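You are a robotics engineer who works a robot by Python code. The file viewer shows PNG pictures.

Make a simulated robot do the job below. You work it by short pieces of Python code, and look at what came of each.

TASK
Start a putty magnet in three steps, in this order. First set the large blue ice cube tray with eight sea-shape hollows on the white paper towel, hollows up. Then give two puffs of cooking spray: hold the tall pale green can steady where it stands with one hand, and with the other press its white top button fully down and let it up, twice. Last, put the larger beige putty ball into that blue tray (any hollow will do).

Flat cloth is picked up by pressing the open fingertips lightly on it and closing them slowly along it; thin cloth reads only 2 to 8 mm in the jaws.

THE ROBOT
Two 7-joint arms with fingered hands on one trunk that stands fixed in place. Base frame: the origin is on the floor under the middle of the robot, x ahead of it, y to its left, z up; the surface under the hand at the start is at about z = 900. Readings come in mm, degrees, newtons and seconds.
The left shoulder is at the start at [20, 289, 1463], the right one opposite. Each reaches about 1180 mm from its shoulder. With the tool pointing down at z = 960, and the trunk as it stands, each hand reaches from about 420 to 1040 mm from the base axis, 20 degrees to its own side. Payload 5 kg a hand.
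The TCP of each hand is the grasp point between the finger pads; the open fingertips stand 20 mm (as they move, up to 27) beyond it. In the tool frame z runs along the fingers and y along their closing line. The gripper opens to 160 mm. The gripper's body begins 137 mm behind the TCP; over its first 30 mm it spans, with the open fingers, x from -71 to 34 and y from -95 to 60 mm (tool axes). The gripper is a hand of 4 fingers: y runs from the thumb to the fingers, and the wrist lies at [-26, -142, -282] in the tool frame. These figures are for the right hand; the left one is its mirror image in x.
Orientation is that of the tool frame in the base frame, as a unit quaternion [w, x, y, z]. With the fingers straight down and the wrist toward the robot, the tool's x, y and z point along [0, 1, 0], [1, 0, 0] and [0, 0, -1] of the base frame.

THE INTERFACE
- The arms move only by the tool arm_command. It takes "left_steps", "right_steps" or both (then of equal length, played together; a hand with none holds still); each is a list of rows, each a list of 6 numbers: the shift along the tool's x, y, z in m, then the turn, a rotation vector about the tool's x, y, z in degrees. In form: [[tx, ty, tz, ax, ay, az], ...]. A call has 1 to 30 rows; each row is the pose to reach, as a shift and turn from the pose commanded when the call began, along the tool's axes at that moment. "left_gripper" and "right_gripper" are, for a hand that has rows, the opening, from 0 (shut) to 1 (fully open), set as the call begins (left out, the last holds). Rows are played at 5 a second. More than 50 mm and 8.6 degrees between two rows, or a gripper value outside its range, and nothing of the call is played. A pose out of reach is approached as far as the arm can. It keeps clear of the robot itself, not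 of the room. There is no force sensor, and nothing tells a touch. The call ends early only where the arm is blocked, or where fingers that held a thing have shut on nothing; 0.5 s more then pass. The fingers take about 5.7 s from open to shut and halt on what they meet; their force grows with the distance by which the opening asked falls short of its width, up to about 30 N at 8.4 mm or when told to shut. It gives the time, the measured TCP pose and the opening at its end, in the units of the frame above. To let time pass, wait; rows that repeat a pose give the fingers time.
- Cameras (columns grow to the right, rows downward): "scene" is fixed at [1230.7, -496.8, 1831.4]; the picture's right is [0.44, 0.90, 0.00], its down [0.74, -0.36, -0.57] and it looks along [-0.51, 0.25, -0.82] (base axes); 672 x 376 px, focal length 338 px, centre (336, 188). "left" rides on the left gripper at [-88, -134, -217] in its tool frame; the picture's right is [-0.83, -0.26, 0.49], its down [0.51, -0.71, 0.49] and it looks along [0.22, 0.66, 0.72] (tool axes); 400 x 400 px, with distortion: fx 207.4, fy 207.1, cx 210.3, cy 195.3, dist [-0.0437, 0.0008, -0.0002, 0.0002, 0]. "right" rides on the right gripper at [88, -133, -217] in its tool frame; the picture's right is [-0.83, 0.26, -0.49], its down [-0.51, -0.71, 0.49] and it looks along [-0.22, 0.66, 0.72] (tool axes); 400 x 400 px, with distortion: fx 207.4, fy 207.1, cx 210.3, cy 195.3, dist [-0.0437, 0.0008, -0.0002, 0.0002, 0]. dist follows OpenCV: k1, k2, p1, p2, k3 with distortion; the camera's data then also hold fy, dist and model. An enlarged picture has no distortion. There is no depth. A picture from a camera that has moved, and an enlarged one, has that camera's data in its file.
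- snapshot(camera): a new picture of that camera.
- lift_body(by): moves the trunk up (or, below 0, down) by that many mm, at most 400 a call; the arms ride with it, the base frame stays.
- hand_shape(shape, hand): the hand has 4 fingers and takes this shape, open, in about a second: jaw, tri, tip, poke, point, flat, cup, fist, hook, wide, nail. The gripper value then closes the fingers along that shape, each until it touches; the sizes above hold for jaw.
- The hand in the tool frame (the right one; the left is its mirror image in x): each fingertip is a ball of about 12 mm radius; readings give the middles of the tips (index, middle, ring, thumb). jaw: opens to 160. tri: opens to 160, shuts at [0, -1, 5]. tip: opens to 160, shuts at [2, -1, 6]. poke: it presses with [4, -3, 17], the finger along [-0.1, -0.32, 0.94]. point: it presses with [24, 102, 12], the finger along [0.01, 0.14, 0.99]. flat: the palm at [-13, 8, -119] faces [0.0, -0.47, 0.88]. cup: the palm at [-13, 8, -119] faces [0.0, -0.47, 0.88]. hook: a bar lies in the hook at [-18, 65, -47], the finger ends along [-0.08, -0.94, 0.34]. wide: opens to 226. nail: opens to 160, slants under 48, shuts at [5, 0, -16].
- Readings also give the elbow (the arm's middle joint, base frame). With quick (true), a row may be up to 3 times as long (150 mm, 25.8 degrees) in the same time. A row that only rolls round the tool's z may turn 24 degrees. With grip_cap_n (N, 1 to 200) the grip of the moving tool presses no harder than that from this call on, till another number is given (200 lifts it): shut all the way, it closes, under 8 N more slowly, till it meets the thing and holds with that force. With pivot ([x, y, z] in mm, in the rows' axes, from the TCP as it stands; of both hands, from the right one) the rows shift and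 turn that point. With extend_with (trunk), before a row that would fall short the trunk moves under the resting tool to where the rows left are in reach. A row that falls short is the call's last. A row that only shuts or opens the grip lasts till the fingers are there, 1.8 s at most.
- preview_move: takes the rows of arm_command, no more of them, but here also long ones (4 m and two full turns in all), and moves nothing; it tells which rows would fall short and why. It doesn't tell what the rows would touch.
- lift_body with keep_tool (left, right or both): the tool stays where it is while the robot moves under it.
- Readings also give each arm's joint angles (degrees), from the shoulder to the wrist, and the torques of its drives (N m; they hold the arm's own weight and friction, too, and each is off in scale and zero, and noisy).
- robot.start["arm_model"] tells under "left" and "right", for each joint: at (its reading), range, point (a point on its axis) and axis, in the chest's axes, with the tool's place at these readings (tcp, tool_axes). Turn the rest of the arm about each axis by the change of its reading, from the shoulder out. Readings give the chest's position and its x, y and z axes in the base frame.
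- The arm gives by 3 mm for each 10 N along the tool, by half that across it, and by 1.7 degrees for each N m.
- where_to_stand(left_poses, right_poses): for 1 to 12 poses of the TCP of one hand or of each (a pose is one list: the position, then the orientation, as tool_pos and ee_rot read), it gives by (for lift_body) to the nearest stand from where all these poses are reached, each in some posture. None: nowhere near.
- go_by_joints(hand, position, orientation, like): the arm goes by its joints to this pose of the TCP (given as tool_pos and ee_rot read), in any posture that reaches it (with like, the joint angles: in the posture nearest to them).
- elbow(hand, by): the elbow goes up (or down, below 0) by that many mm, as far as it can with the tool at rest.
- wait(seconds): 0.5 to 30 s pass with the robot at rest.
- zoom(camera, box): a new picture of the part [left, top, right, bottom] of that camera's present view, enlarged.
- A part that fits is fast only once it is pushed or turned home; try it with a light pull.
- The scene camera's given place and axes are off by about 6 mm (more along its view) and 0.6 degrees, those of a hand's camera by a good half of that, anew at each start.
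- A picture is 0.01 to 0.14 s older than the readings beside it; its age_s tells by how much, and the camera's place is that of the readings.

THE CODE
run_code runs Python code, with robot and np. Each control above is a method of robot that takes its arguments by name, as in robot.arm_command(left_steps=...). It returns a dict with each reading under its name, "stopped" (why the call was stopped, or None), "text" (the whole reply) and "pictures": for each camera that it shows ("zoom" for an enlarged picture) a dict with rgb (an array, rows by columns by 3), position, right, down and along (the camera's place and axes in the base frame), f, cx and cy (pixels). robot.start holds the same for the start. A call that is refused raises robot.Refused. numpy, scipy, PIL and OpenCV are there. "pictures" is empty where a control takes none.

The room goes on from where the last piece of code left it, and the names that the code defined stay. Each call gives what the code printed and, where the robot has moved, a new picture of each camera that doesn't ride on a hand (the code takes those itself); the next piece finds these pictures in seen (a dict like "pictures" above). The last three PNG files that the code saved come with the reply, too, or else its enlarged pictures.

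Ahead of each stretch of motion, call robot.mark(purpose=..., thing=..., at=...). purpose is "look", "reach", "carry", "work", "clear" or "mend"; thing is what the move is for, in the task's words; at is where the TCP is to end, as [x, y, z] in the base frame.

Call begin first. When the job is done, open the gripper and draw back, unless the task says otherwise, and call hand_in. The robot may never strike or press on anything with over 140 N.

Request:
begin()

```text
The code runs in /workdir/runs/start0.
time_s: 0.0
left_tool_pos: [643.2, 75.5, 1238.4]
left_ee_rot: [-0.002, 0.708, 0.706, 0.0]
left_finger_gap: 159.8
left_shape: jaw
left_fingertips: [[-11.4, 90.8, 5.8], [18.8, 91.4, 5.8], [47.7, 92.9, 0.0], [0.1, -93.5, 3.2]]
left_joint angles: [156.9, -21.8, 11.0, 116.9, 72.5, -1.0, -48.2]
left_joint torques: [34.14, 16.28, -8.2, -18.84, 0.05, 2.58, -0.36]
left_elbow: [211.4, 118.3, 1826.1]
right_tool_pos: [580.0, -622.2, 1243.2]
right_ee_rot: [0.0, 0.708, 0.706, 0.001]
right_finger_gap: 159.5
right_shape: jaw
right_fingertips: [[10.7, 91.6, 5.2], [-19.3, 92.4, 6.3], [-47.9, 92.6, -0.4], [0.5, -92.8, 3.3]]
right_joint angles: [143.8, 6.0, -48.1, 111.1, -92.0, 43.9, 70.0]
right_joint torques: [37.14, -15.1, -9.06, -14.68, 2.46, 1.56, -0.03]
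right_elbow: [301.4, -362.5, 1806.8]
trunk travel left (down, up): [-465.0, 225.0]
chest position: [8.6, -4.8, 1462.6]
chest axes: [[1.0, 0.0, -0.0066], [0.0, 1.0, 0.0032], [0.0066, -0.0032, 1.0]]
at 0 s; pictures: scene
```

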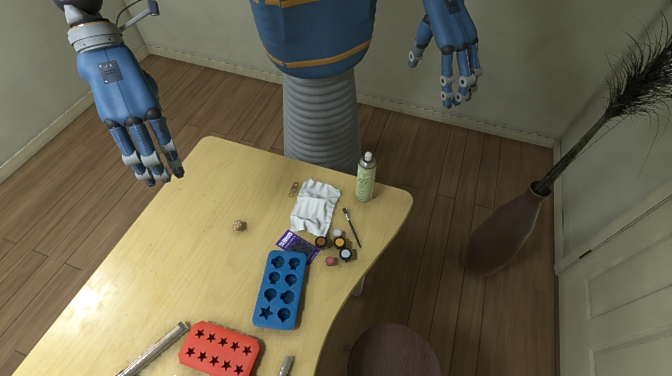

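```python
from PIL import Image
import json
print(robot.start.keys())
print(robot.start['arm_model'])
def save(p,name,scale=1):
    im=Image.fromarray(np.asarray(p['rgb']).astype(np.uint8))
    if scale!=1: im=im.resize((int(im.width*scale),int(im.height*scale)),Image.LANCZOS)
    im.save(name)
z1=robot.zoom(camera='scene',box=[220,140,420,340])['pictures']['zoom']
print({k:v for k,v in z1.items() if k!='rgb'}, z1['rgb'].shape)
save(z1,'z1.png')
L=robot.snapshot(camera='left')['pictures']['left']; R=robot.snapshot(camera='right')['pictures']['right']
print({k:v for k,v in L.items() if k!='rgb'})
save(L,'L.png',2);save(R,'R.png',2)
```

```text
dict_keys(['stopped', 'text', 'time_s', 'left_tool_pos', 'left_ee_rot', 'left_finger_gap', 'left_shape', 'left_fingertips', 'left_joint angles', 'left_joint torques', 'left_elbow', 'right_tool_pos', 'right_ee_rot', 'right_finger_gap', 'right_shape', 'right_fingertips', 'right_joint angles', 'right_joint torques', 'right_elbow', 'trunk travel left (down, up)', 'chest position', 'chest axes', 'pictures', 'arm_model'])
{'left': {'at': [156.91, -21.85, 11.02, 116.95, 72.5, -0.97, -48.18], 'range': [[-66.0, 170.0], [-23.0, 147.0], [-147.0, 147.0], [2.0, 144.0], [-164.0, 164.0], [-115.0, 115.0], [-172.0, 172.0]], 'point': [[10.3, 212.9, 0.3], [10.3, 293.7, 0.1], [58.3, 244.1, 115.1], [200.9, 122.3, 368.1], [307.7, 109.1, 284.0], [481.8, 111.4, 63.9], [515.5, 111.1, 20.4]], 'axis': [[0.0, -1.0, 0.0032], [-0.9225, 0.0012, 0.386], [-0.3583, 0.3695, -0.8574], [0.3173, 0.9119, 0.2603], [-0.6203, -0.0081, 0.7843], [0.5886, -0.6656, 0.4587], [-0.6115, 0.0045, 0.7913]], 'slides': [False, False, False, False, False, False, False], 'tcp': [627.6, 83.5, -216.2], 'tool_axes': [[0.0015, 1.0, -0.0046], [0.9999, -0.0015, 0.0122], [0.0122, -0.0046, -0.9999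]]}, 'right': {'at': [143.76, 6.04, -48.11, 111.08, -92.0, 43.86, 70.03], 'range': [[-66.0, 170.0], [-23.0, 147.0], [-147.0, 147.0], [2.0, 144.0], [-164.0, 164.0], [-115.0, 115.0], [-172.0, 172.0]], 'point': [[10.3, -203.6, 1.7], [10.3, -284.4, 1.9], [88.4, -298.2, 110.1], [287.9, -356.1, 346.8], [346.3, -455.2, 273.2], [417.2, -639.1, 73.3], [450.8, -639.3, 29.8]], 'axis': [[0.0, -1.0, 0.0032], [0.8105, -0.0019, -0.5858], [0.5825, -0.1028, 0.8063], [0.6445, 0.6628, -0.3812], [0.2526, -0.6551, -0.712], [0.7438, -0.3392, 0.576], [0.6109, -0.0046, -0.7917]], 'slides': [False, False, False, False, False, False, False], 'tcp': [562.9, -614.3, -207.1], 'tool_axes': [[0.0009, 1.0, -0.0051], [0.9999, -0.0008, 0.0115], [0.0115, -0.0051, -0.9999]]}}
{'position': array([1230.7, -496.8, 1831.4]), 'right': array([0.4352, 0.9003, 0.    ]), 'down': array([ 0.7403, -0.3579, -0.5691]), 'along': array([-0.5124,  0.2477, -0.8222]), 'f': 635.1, 'cx': 366.1, 'cy': 90.2, 'age_s': 0.101} (376, 672, 3)
{'position': array([ 509.3,  -11.9, 1454.8]), 'right': array([-0.2606, -0.8346, -0.4852]), 'down': array([-0.7098,  0.5063, -0.4898]), 'along': array([ 0.6545,  0.2167, -0.7243]), 'f': 207.4, 'cx': 210.3, 'cy': 195.3, 'fy': 207.1, 'dist': array([-0.0437,  0.0008, -0.0002,  0.0002,  0.    ]), 'model': 'radial', 'age_s': 0.091}
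at 0 s; pictures: z1.png, L.png, R.png
```

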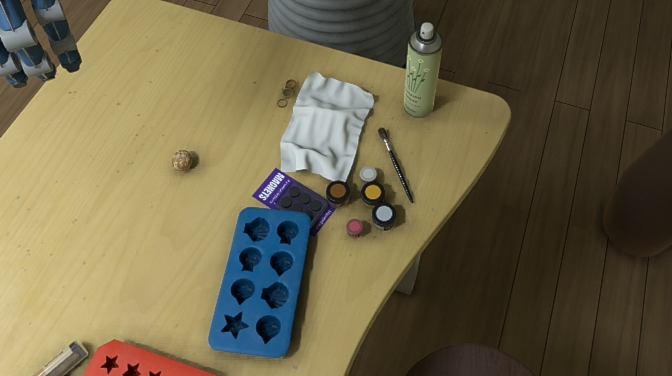

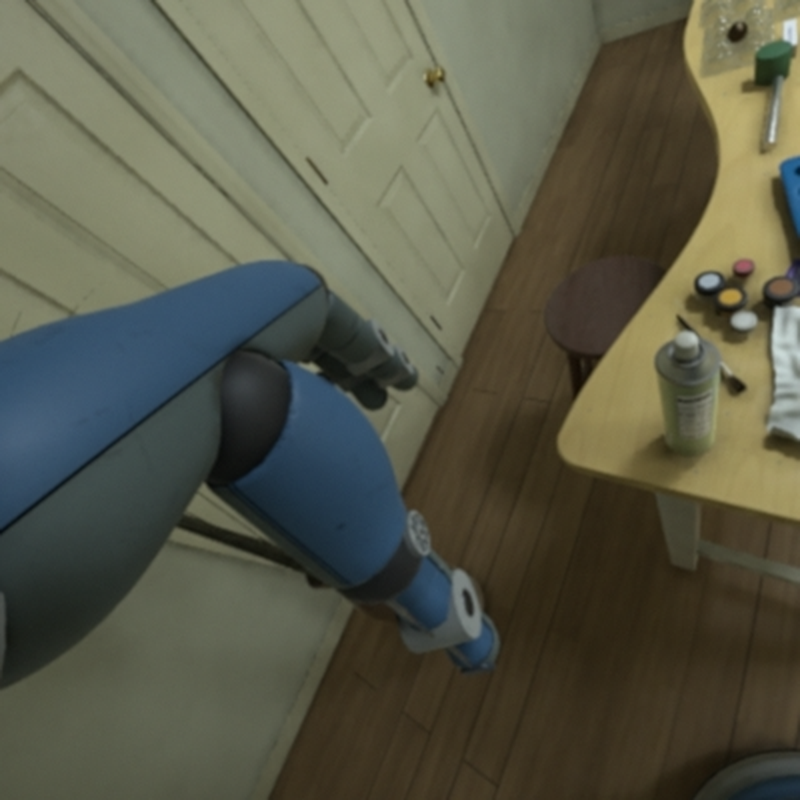

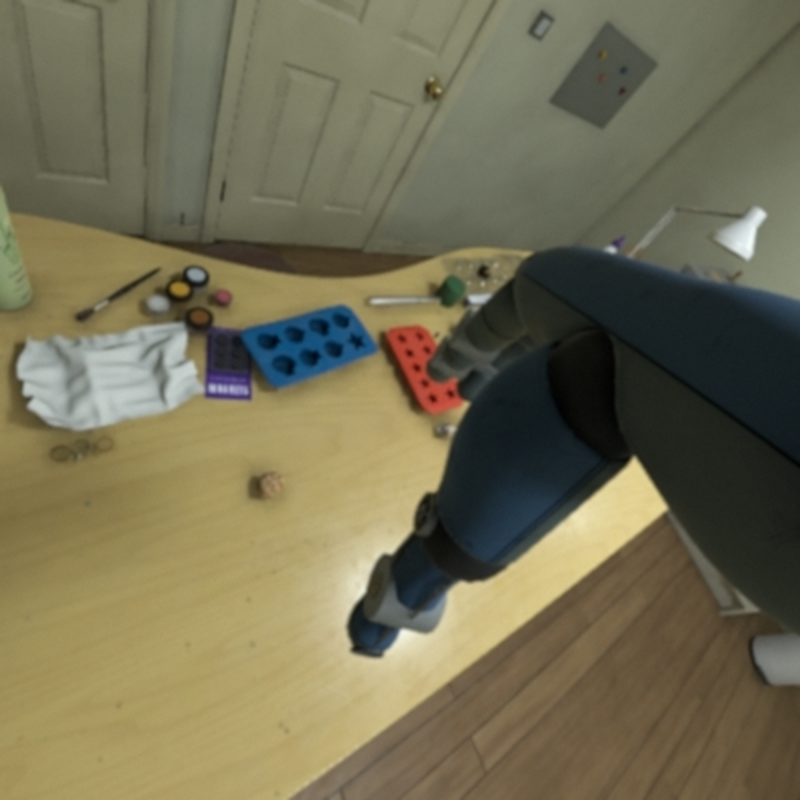

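```python
def zoom(cam,box,name,scale=2):
    p=robot.zoom(camera=cam,box=box)['pictures']['zoom']; save(p,name,scale); return p
zt=zoom('scene',[200,245,360,335],'zt.png')
zc=zoom('scene',[310,145,422,208],'zc.png')
zw=zoom('scene',[220,175,360,254],'zw.png')
```

```text
at 0 s; pictures: zt.png, zc.png, zw.png
```

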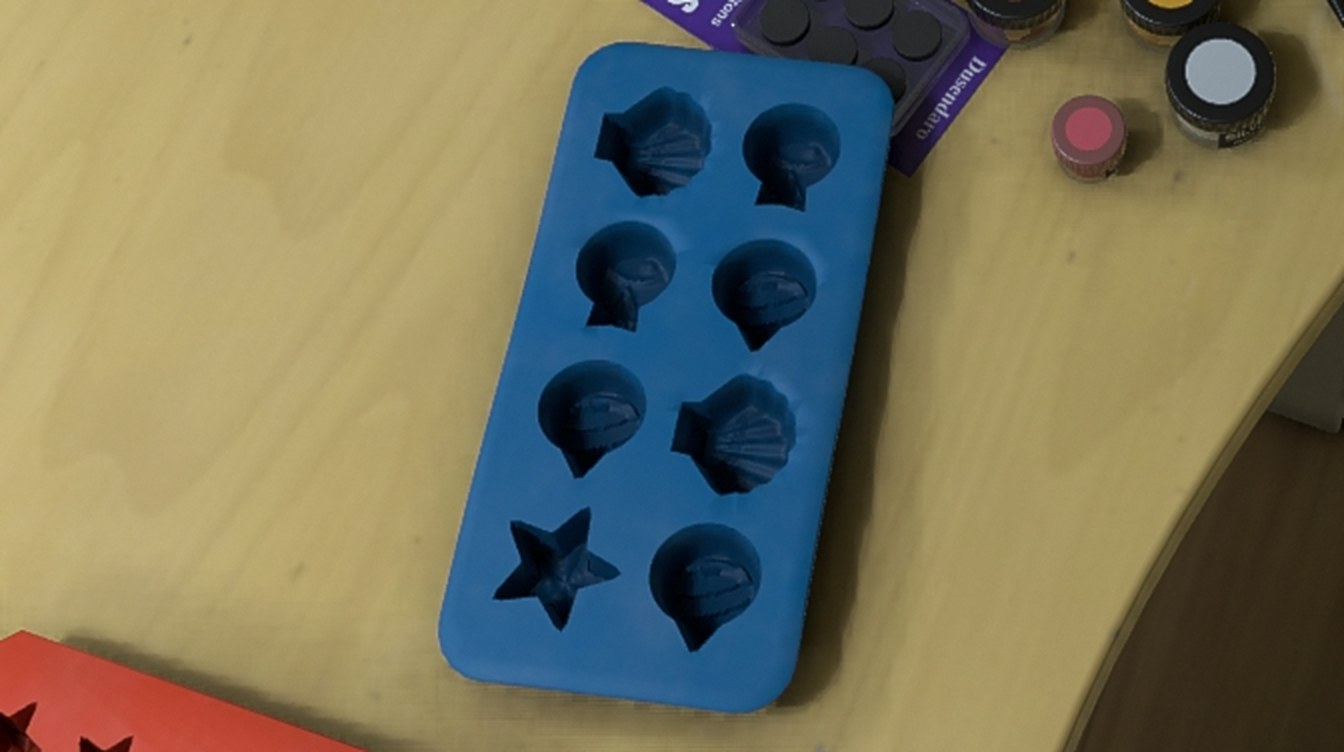

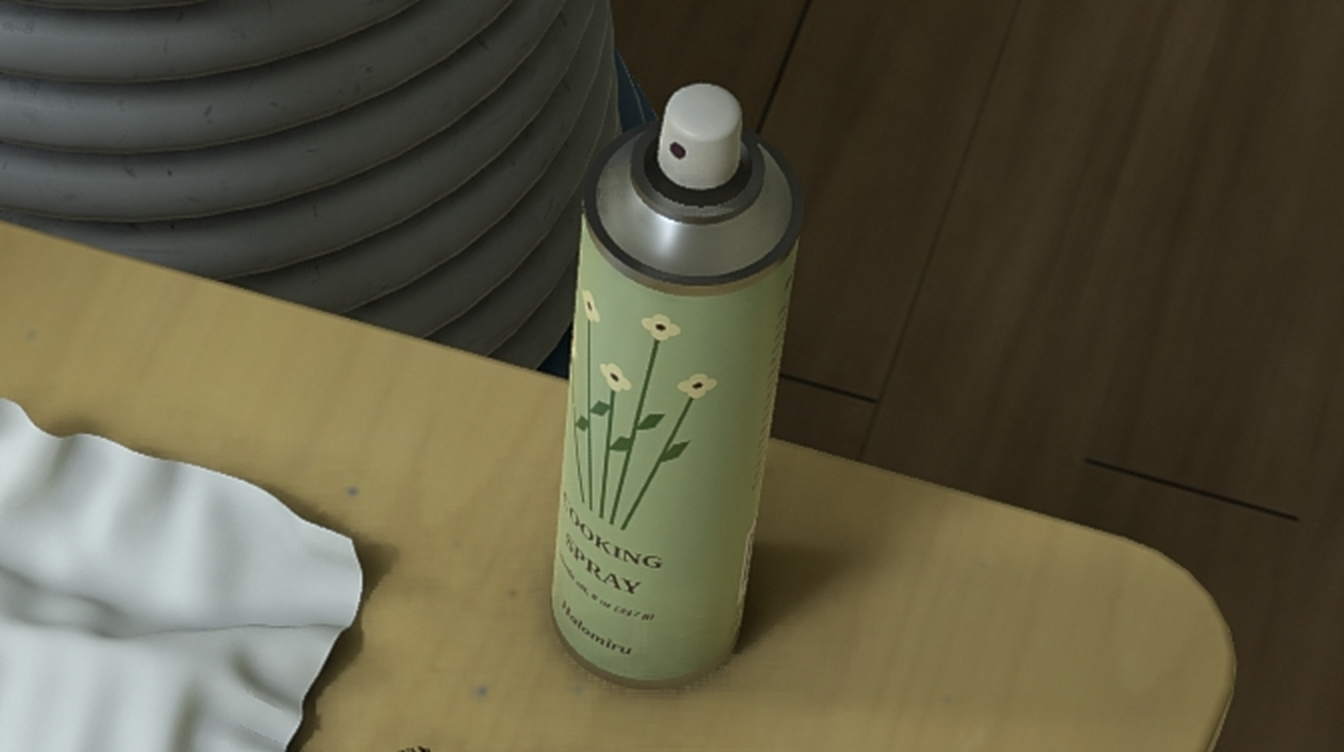

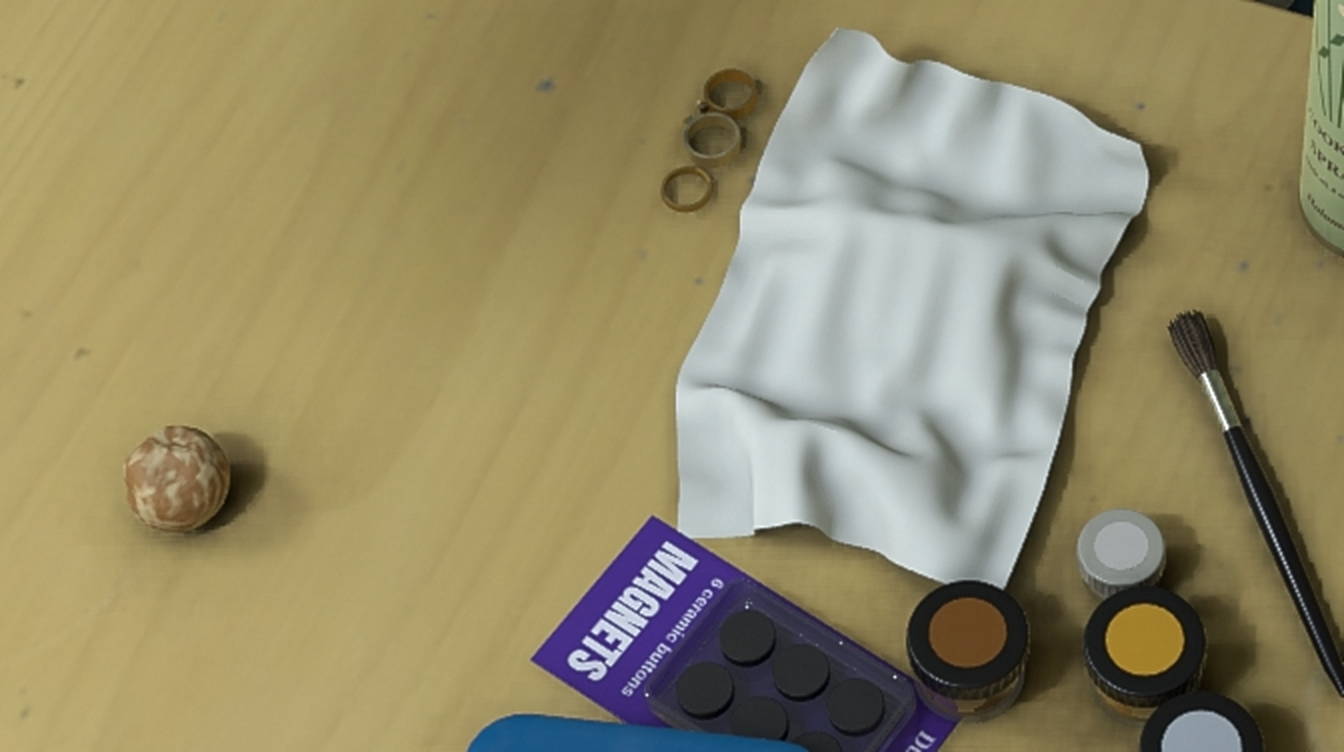

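```python
zr1=zoom('right',[160,100,300,240],'zr1.png')
zr2=zoom('right',[80,120,220,260],'zr2.png')
zs2=zoom('scene',[60,250,330,376],'zs2.png')
print(zr1['rgb'].shape)
```

```text
(400, 400, 3)
at 0 s; pictures: zr1.png, zr2.png, zs2.png
```

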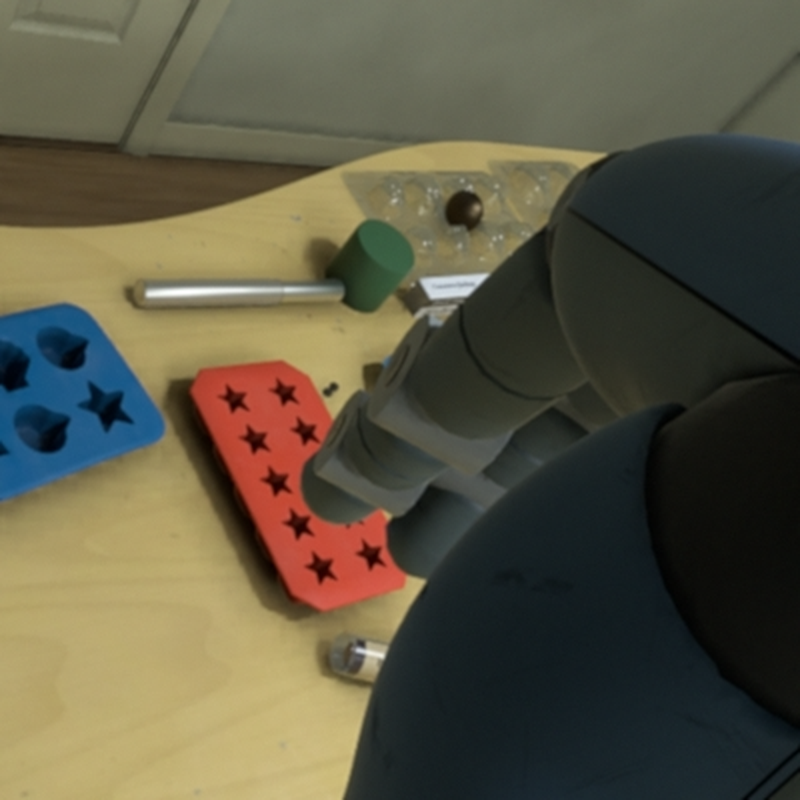

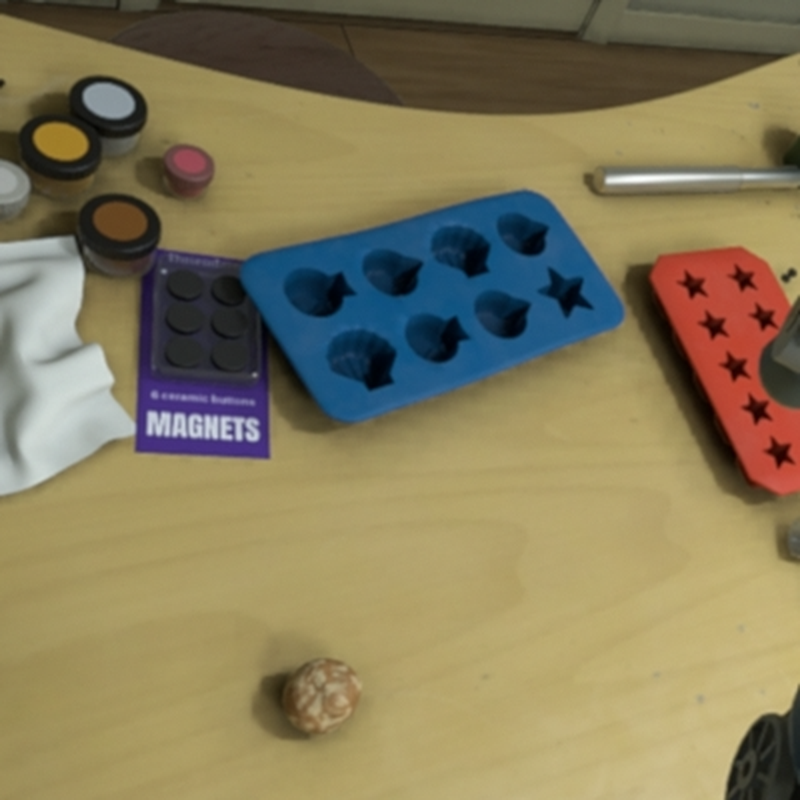

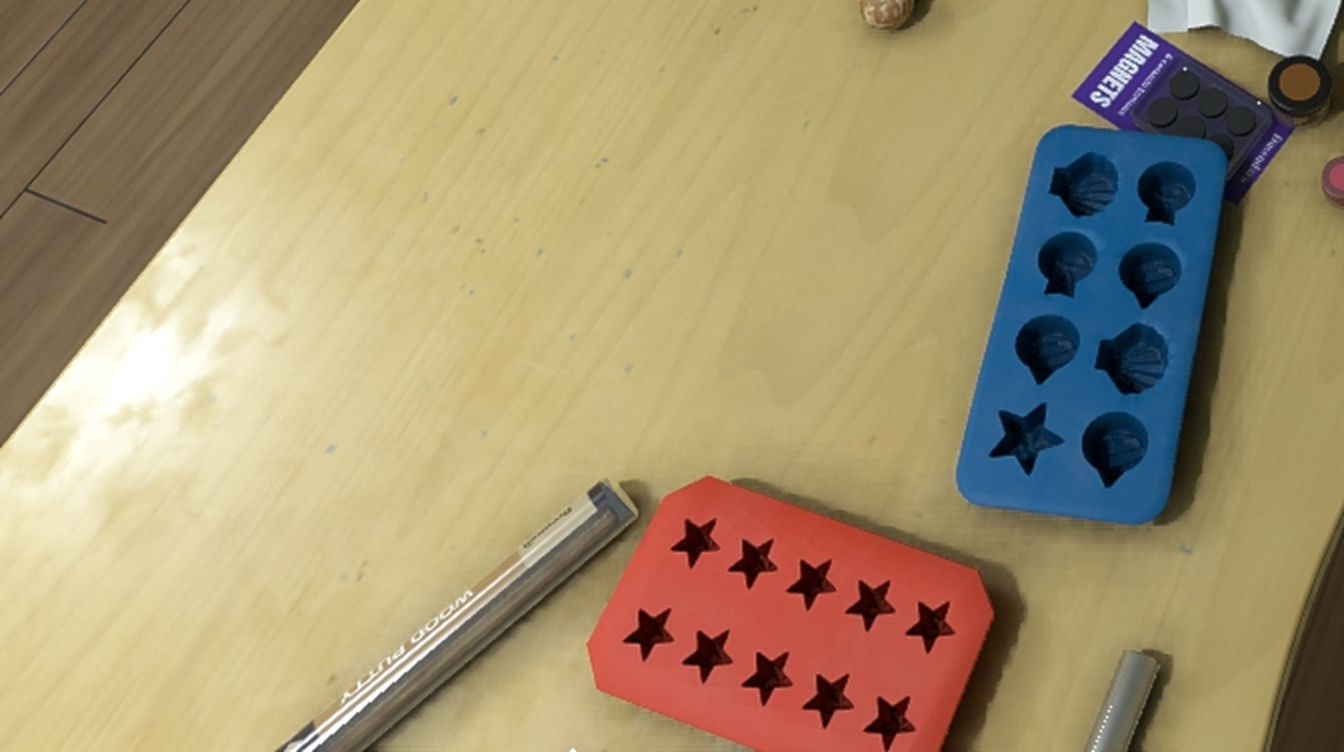

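```python
zl1=zoom('left',[320,0,400,80],'zl1.png')
zl2=zoom('left',[300,140,400,240],'zl2.png')
zr3=zoom('right',[0,90,150,240],'zr3.png')
```

```text
at 0 s; pictures: zl1.png, zl2.png, zr3.png
```

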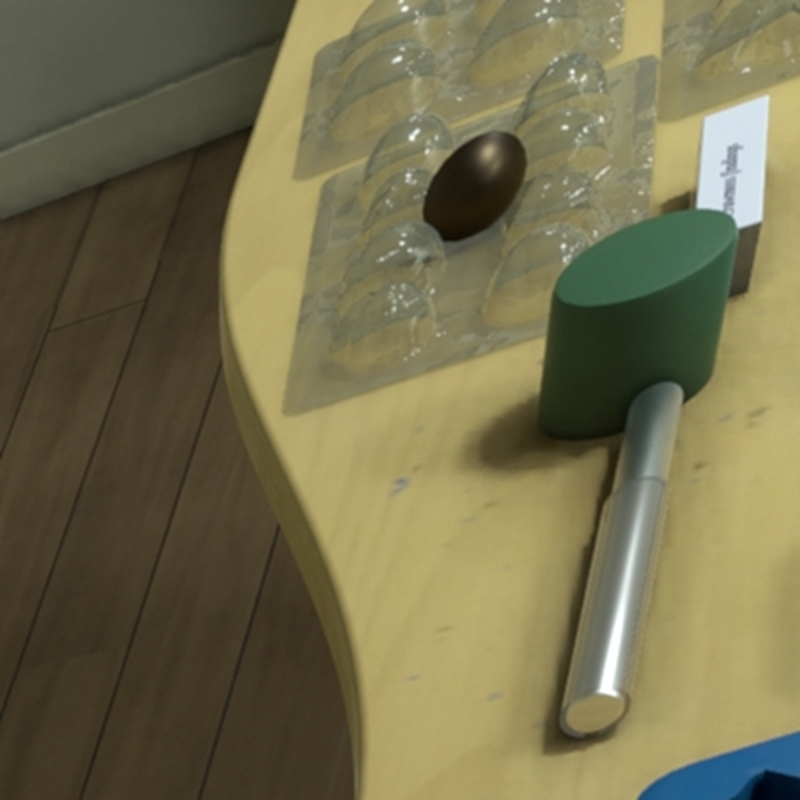

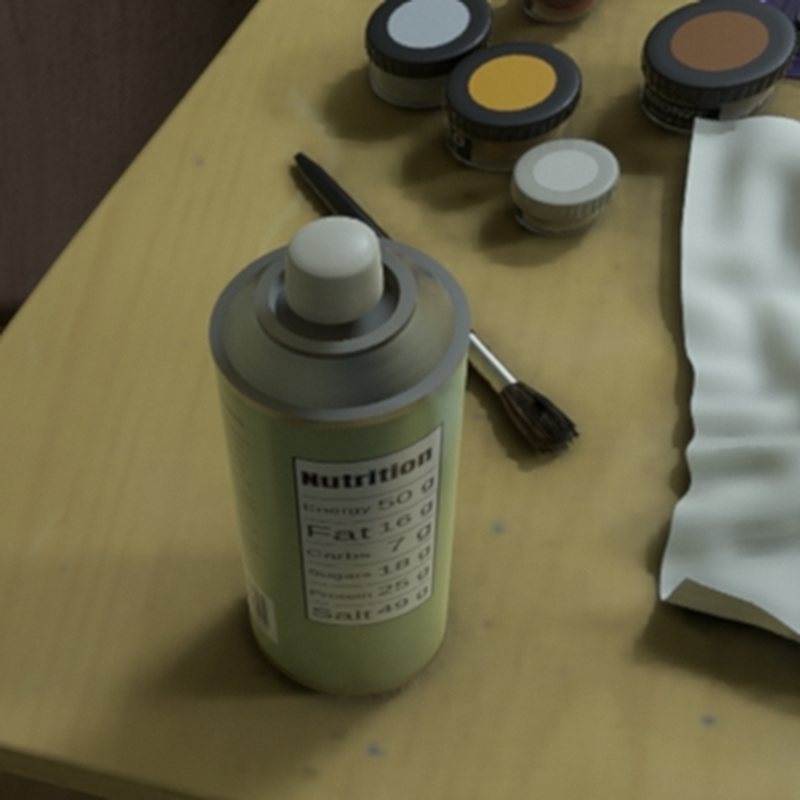

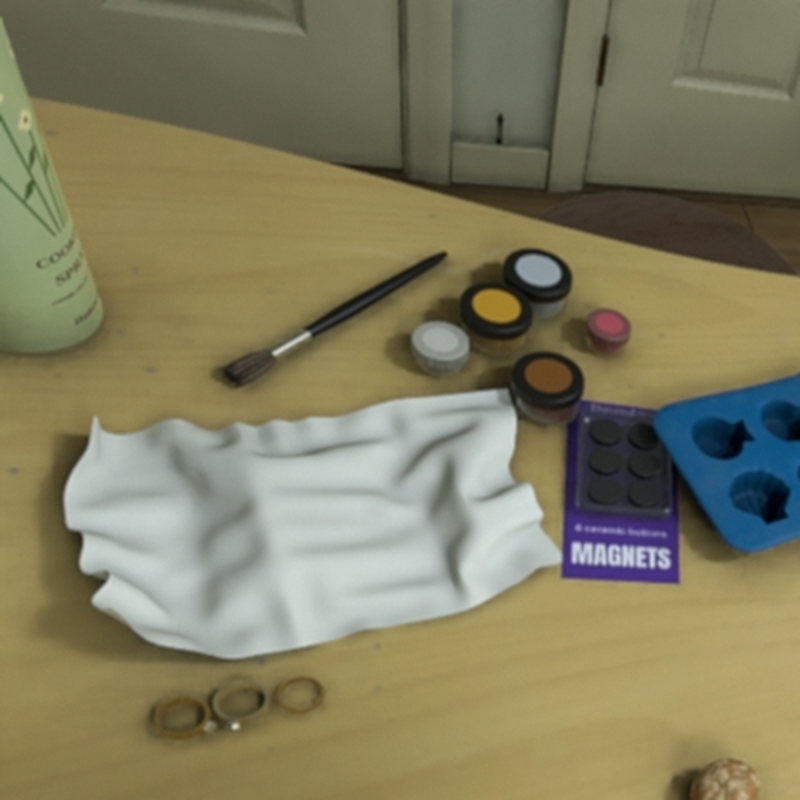

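```python
import cv2
from scipy.spatial.transform import Rotation as Rot
def ray(p,u,v,s=2):
    u=(u+0.5)/s-0.5; v=(v+0.5)/s-0.5
    fy=p.get('fy',p['f'])
    if 'dist' in p and p['dist'] is not None:
        K=np.array([[p['f'],0,p['cx']],[0,fy,p['cy']],[0,0,1]])
        x,y=cv2.undistortPoints(np.array([[[u,v]]],float),K,np.array(p['dist']))[0,0]
    else:
        x=(u-p['cx'])/p['f']; y=(v-p['cy'])/fy
    d=np.array(p['right'])*x+np.array(p['down'])*y+np.array(p['along'])
    return np.array(p['position'],float), d/np.linalg.norm(d)
def onz(p,u,v,z,s=2):
    o,d=ray(p,u,v,s); return o+d*(z-o[2])/d[2]
def tri(*rs):
    A=np.zeros((3,3));b=np.zeros(3)
    for o,d in rs:
        M=np.eye(3)-np.outer(d,d);A+=M;b+=M@o
    x=np.linalg.solve(A,b)
    return x.round(1),[round(float(np.linalg.norm(np.cross(x-o,d))),1) for o,d in rs]
def proj(p,X,s=2):
    X=np.asarray(X,float)-np.array(p['position'])
    x=X@np.array(p['right']);y=X@np.array(p['down']);z=X@np.array(p['along'])
    x/=z;y/=z
    if 'dist' in p and p['dist'] is not None:
        k=p['dist'];r2=x*x+y*y;f=1+k[0]*r2+k[1]*r2*r2;x*=f;y*=f
    return np.array([(p['cx']+p['f']*x+0.5)*s-0.5,(p['cy']+p.get('fy',p['f'])*y+0.5)*s-0.5])
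print('ball',tri(ray(zw,177,478),ray(zr2,322,696)))
print('mag corner1',tri(ray(zw,653,516),ray(zr2,136,452)))
print('mag corner2',tri(ray(zw,531,659),ray(zr2,269,458)))
print('pink',tri(ray(zt,1088,129),ray(zr2,187,160)))
print('brown',tri(ray(zw,968,632),ray(zr2,119,220),ray(zl2,719,41)))
print('yellow',tri(ray(zw,1145,639),ray(zr2,60,142),ray(zl2,512,82)))
print('white',tri(ray(zw,1121,546),ray(zr3,440,340),ray(zl2,565,171)))
print('star',tri(ray(zt,561,631),ray(zr2,594,309)))
print('star2',tri(ray(zt,588,507),ray(zr2,551,267)))
print('button',tri(ray(zc,702,110),ray(zl2,333,246)))
print('spot',tri(ray(zc,481,691),ray(zl2,499,527)), tri(ray(zc,352,491),ray(zl2,709,720)))
```

```text
ball (array([ 657.3, -550.5,  921. ]), [0.8, 0.8])
mag corner1 (array([ 728.6, -416.9,  907.2]), [1.0, 1.0])
mag corner2 (array([ 759.6, -469. ,  908.2]), [1.6, 1.6])
pink (array([ 884.1, -346.6,  928.8]), [2.7, 2.7])
brown (array([ 819.3, -347. ,  933.5]), [2.8, 4.5, 5.6])
yellow (array([ 844.6, -299.1,  931.9]), [2.5, 4.2, 5.2])
white (array([ 809.4, -290.2,  924.6]), [2.6, 4.6, 5.6])
star (array([ 958.2, -570. ,  917.5]), [5.5, 5.5])
star2 (array([ 937.6, -540.7,  951.6]), [1.9, 1.9])
button (array([ 714.4, -148.8, 1107.8]), [2.3, 2.3])
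spot (array([ 719.1, -202.7,  897. ]), [3.5, 3.5]) (array([ 642.8, -205.1,  896.4]), [4.0, 4.0])
at 0 s; pictures: none, as the robot has not moved
```

```python
def projN(p,X):
    X=X-np.array(p['position'])
    x=X@np.array(p['right']);y=X@np.array(p['down']);z=X@np.array(p['along'])
    x=x/z;y=y/z
    if 'dist' in p and p['dist'] is not None:
        k=p['dist'];r2=x*x+y*y;f=1+k[0]*r2+k[1]*r2*r2;x=x*f;y=y*f
    return p['cx']+p['f']*x, p['cy']+p.get('fy',p['f'])*y, z
def ortho(ps,z,x0,x1,y0,y1,res=0.5):
    # rows: x decreasing from x1 ; cols: y decreasing from y1
    xs=np.arange(x1,x0,-res);ys=np.arange(y1,y0,-res)
    X=np.stack([np.repeat(xs[:,None],len(ys),1),np.repeat(ys[None],len(xs),0),np.full((len(xs),len(ys)),z)],-1)
    out=np.zeros(X.shape,np.uint8)
    for p in ps:
        u,v,d=projN(p,X);h,w=p['rgb'].shape[:2]
        m=(u>=0)&(v>=0)&(u<=w-1)&(v<=h-1)&(d>0)
        im=cv2.remap(np.asarray(p['rgb']).astype(np.uint8),u.astype(np.float32),v.astype(np.float32),cv2.INTER_CUBIC)
        out[m]=im[m]
    return out
def zz(cam,box): return robot.zoom(camera=cam,box=box)['pictures']['zoom']
St=[zz('scene',[x,y,x+160,y+90]) for x in (120,270) for y in (130,208,286)]
Rt=[zz('right',[x,y,x+110,y+110]) for x in (0,100) for y in (100,200,290)]
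Lt=[zz('left',[x,y,x+70,y+70]) for x in (270,330) for y in (20,80,140,200)]
for n,ps in (('oS',St),('oR',Rt),('oL',Lt)):
    Image.fromarray(ortho(ps,900,500,1100,-750,-30,0.6)).save(n+'.png')
```

```text
at 0 s; pictures: oS.png, oR.png, oL.png
```

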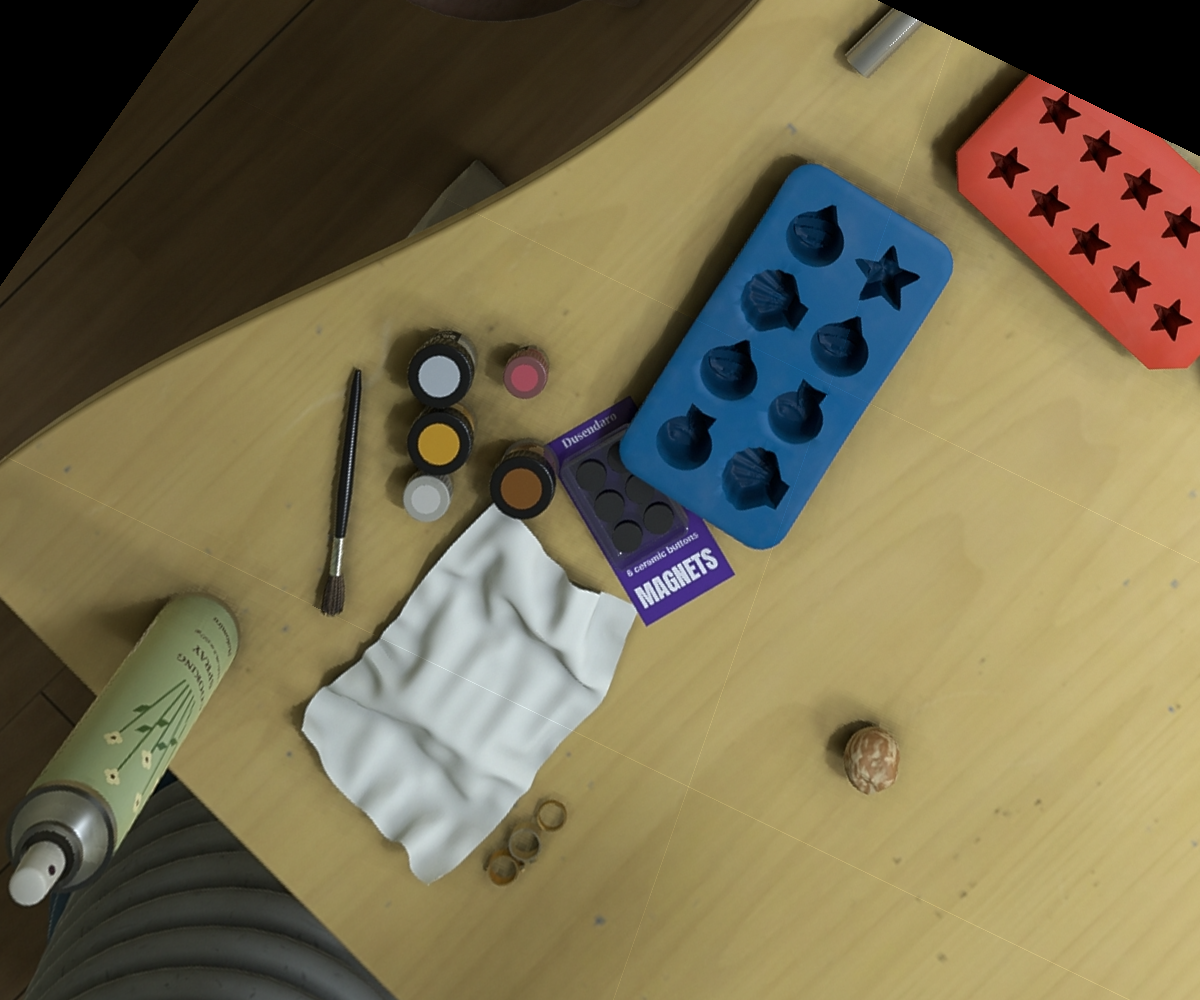

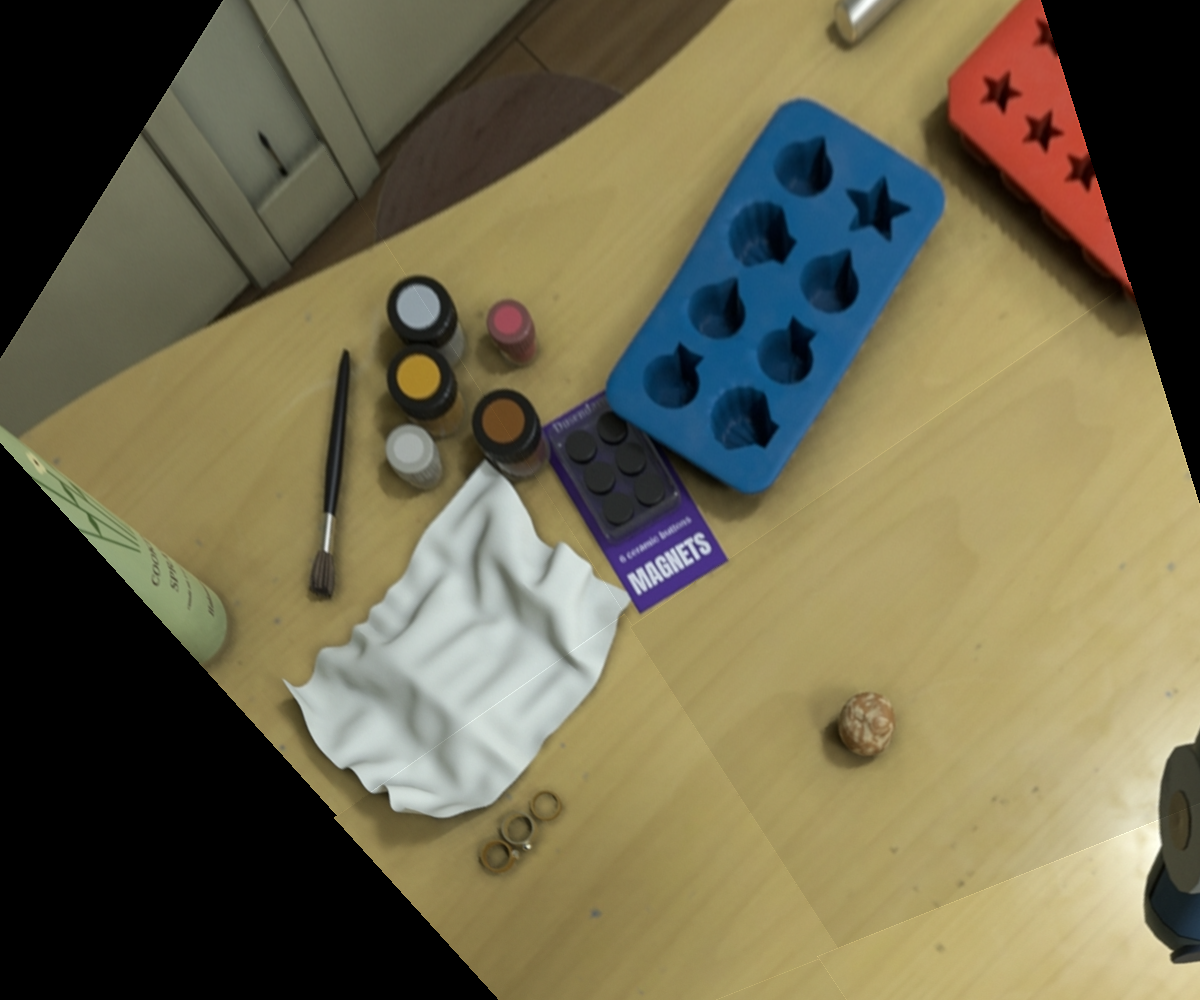

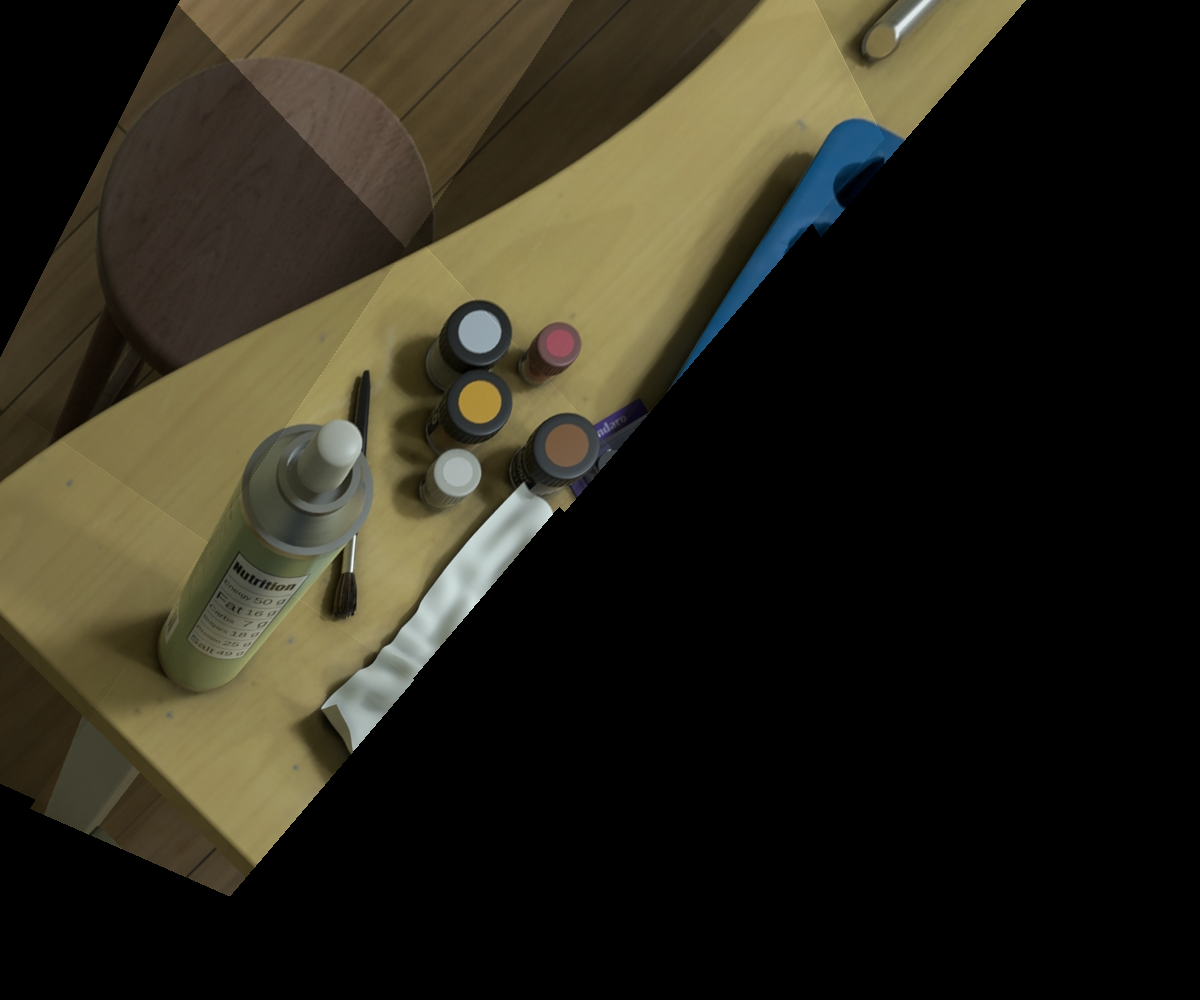

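```python
from scipy.optimize import least_squares
S0=robot.start['pictures']['scene']
cams={'S':S0,'R':R,'L':L}
def o2w(c,r): return np.array([1100-r*0.6,-30-c*0.6,900.])
obs=[ # name, on table?, dict
('a',1,dict(S=(67,469),R=(56,461),L=(69,483))),
('b',1,dict(S=(319,330),R=(308,317),L=(324,337))),
('c',1,dict(S=(286,629),R=(277,621),L=(291,641))),
('d',1,dict(S=(289,754),R=(283,747),L=(295,767))),
('e',1,dict(S=(599,920),R=(595,913))),
('f',1,dict(S=(942,957),R=(939,947))),
('g',1,dict(S=(897,860),R=(894,850))),
('h',1,dict(S=(1173,708),R=(1170,693))),
('i',1,dict(S=(1175,583),R=(1171,566))),
('j',1,dict(S=(791,128),L=(801,124))),
('k',1,dict(S=(565,313),R=(556,297),L=(573,316))),
('l',1,dict(S=(1038,801),R=(1035,789))),
('yellow',0,dict(S=(438,444),R=(418,377),L=(479,402))),
('light',0,dict(S=(439,375),R=(418,305),L=(479,331))),
('pink',0,dict(S=(525,377),R=(508,320),L=(560,343))),
('brown',0,dict(S=(521,489),R=(503,421),L=(566,445))),
('white',0,dict(S=(426,499),R=(409,448),L=(457,468))),
('m1',0,dict(S=(646,625),R=(639,612))),('m2',0,dict(S=(735,574),R=(728,560))),
('s1',0,dict(S=(890,245),R=(883,175))),('s2',0,dict(S=(920,276),R=(911,207))),('s3',0,dict(S=(900,311),R=(891,241))),('s4',0,dict(S=(859,297),R=(850,228))),('s5',0,dict(S=(856,260),R=(846,191))),
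('t1',0,dict(S=(694,405),R=(681,343))),('t2',0,dict(S=(715,418),R=(703,357))),('t3',0,dict(S=(789,487),R=(779,427))),
('btn',0,dict(S=(28,887),L=(339,441))),
]
def axes(p): return np.array([p['right'],p['down'],p['along']]).T
def camdir(k,cr):
    p=cams[k];d=axes(p).T@(o2w(*cr)-p['position']);return d/np.linalg.norm(d)
X0=np.array([tri(*[(np.array(cams[k]['position'],float),axes(cams[k])@camdir(k,v)) for k,v in o[2].items()])[0] for o in obs])
def res(x):
    r=[];c={k:x[6*i:6*i+6] for i,k in enumerate('SRL')};zt_=x[18];P=x[19:].reshape(-1,3)
    for k in 'SRL':
        s=1 if k=='S' else .55
        r+=list(c[k][:3]/(np.array([3.5,3.5,6])*s))+list(c[k][3:]/(0.35*s))
    r.append((zt_-900)/3)
    for o,X in zip(obs,P):
        if o[1]: r.append((X[2]-zt_)/0.1)
        for k,v in o[2].items():
            p=cams[k];A=axes(p)
            d=(A@Rot.from_rotvec(c[k][3:],degrees=True).as_matrix()).T@(X-p['position']-A@c[k][:3])
            n=np.linalg.norm(d)
            r+=list((d/n-camdir(k,v))*n/0.5)
    return np.array(r)
sol=least_squares(res,np.r_[np.zeros(18),900,X0.ravel()])
print(sol.cost,sol.x[:18].reshape(3,6).round(2),sol.x[18])
for o,X in zip(obs,sol.x[19:].reshape(-1,3)): print(o[0],X.round(1))
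cov=np.linalg.inv(sol.jac.T@sol.jac);print(np.sqrt(np.diag(cov))[18:22],np.sqrt(np.diag(cov))[-3:])
CORR={'scene':sol.x[0:6],'right':sol.x[6:12],'left':sol.x[12:18]}
def fix(p,cam):
    q=dict(p);A=axes(p);c=CORR[cam];B=A@Rot.from_rotvec(c[3:],degrees=True).as_matrix()
    q['position']=np.array(p['position'])+A@c[:3];q['right'],q['down'],q['along']=B.T;return q
```

```text
22.023515848784324 [[ 4.74  1.08  1.44  0.39 -0.24 -0.29]
 [-0.25  2.55 -3.37 -0.39 -0.27 -0.07]
 [-0.07 -1.41  3.69 -0.05 -0.27  0.35]] 902.5134816141511
a [811.8 -67.  902.5]
b [ 896.9 -217.9  902.5]
c [ 716.8 -198.5  902.5]
d [ 641.9 -201.   902.5]
e [ 543.1 -387.5  902.5]
f [ 522.7 -593.3  902.5]
g [ 580.7 -566.1  902.5]
h [ 673.9 -730.7  902.5]
i [ 749.1 -731.2  902.5]
j [1020.4 -499.6  902.5]
k [ 908.4 -365.2  902.5]
l [ 617.  -650.3  902.5]
yellow [ 840.9 -295.3  929.7]
light [ 881.1 -295.5  929.7]
pink [ 877.9 -344.5  923.7]
brown [ 815.6 -343.7  930.6]
white [ 806.2 -286.6  923.2]
m1 [ 721.7 -414.5  903.5]
m2 [ 752.6 -467.6  903.2]
s1 [ 957.7 -558.   926.1]
s2 [ 939.7 -574.8  926.1]
s3 [ 919.5 -563.3  927.2]
s4 [ 927.3 -539.7  926.6]
s5 [ 948.7 -537.6  926.1]
t1 [ 863.1 -443.6  925.8]
t2 [ 855.5 -456.   925.4]
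t3 [ 815.5 -499.4  925.8]
btn [ 712.3 -145.4 1111.9]
[2.25349354 2.1202254  1.76339942 2.25559301] [1.85286571 1.54069791 1.80806877]
at 0 s; pictures: none, as the robot has not moved
```

```python
Sf=[fix(p,'scene') for p in St];Rf=[fix(p,'right') for p in Rt];Lf=[fix(p,'left') for p in Lt]
def trayfit(ps,z,x0,x1,y0,y1,res=0.5):
    o=ortho(ps,z,x0,x1,y0,y1,res).astype(int)
    m=((o[...,2]>o[...,0]+15)&(o[...,1]>o[...,0]+5)).astype(np.uint8)
    m=cv2.morphologyEx(m,cv2.MORPH_CLOSE,np.ones((5,5),np.uint8))
    cs,_=cv2.findContours(m,cv2.RETR_EXTERNAL,cv2.CHAIN_APPROX_NONE)
    c=max(cs,key=cv2.contourArea)[:,0,:]
    W=np.c_[x1-c[:,1]*res,y1-c[:,0]*res].astype(np.float32)
    return cv2.minAreaRect(W),o.astype(np.uint8)
a,o1=trayfit(Sf,926,760,1020,-620,-380);print(a)
b,o2=trayfit(Rf,926,760,1020,-620,-380);print(b)
Image.fromarray(np.hstack([o1,o2])).resize((1440,780)).save('tr.png')
o1=ortho(Sf,910,540,860,-460,-160);o2=ortho(Rf,910,540,860,-460,-160)
Image.fromarray(np.hstack([o1,o2])).save('tw.png')
print('ball',tri(ray(fix(zw,'scene'),177,478),ray(fix(zr2,'right'),322,696)))
print('ball dia',105/2/zw['f']*((np.array([655,-548,918])-zw['position'])@zw['along']))
zr4=zoom('right',[110,140,200,210],'zr4.png',3)
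```

```text
((891.6138305664062, -496.68621826171875), (112.87874603271484, 213.16973876953125), 57.75458526611328)
((889.4375, -497.335693359375), (113.2218246459961, 212.33651733398438), 57.81736373901367)
ball (array([ 650.1, -549.4,  916.6]), [0.4, 0.4])
ball dia 33.73660186567164
at 0 s; pictures: tr.png, tw.png, zr4.png
```

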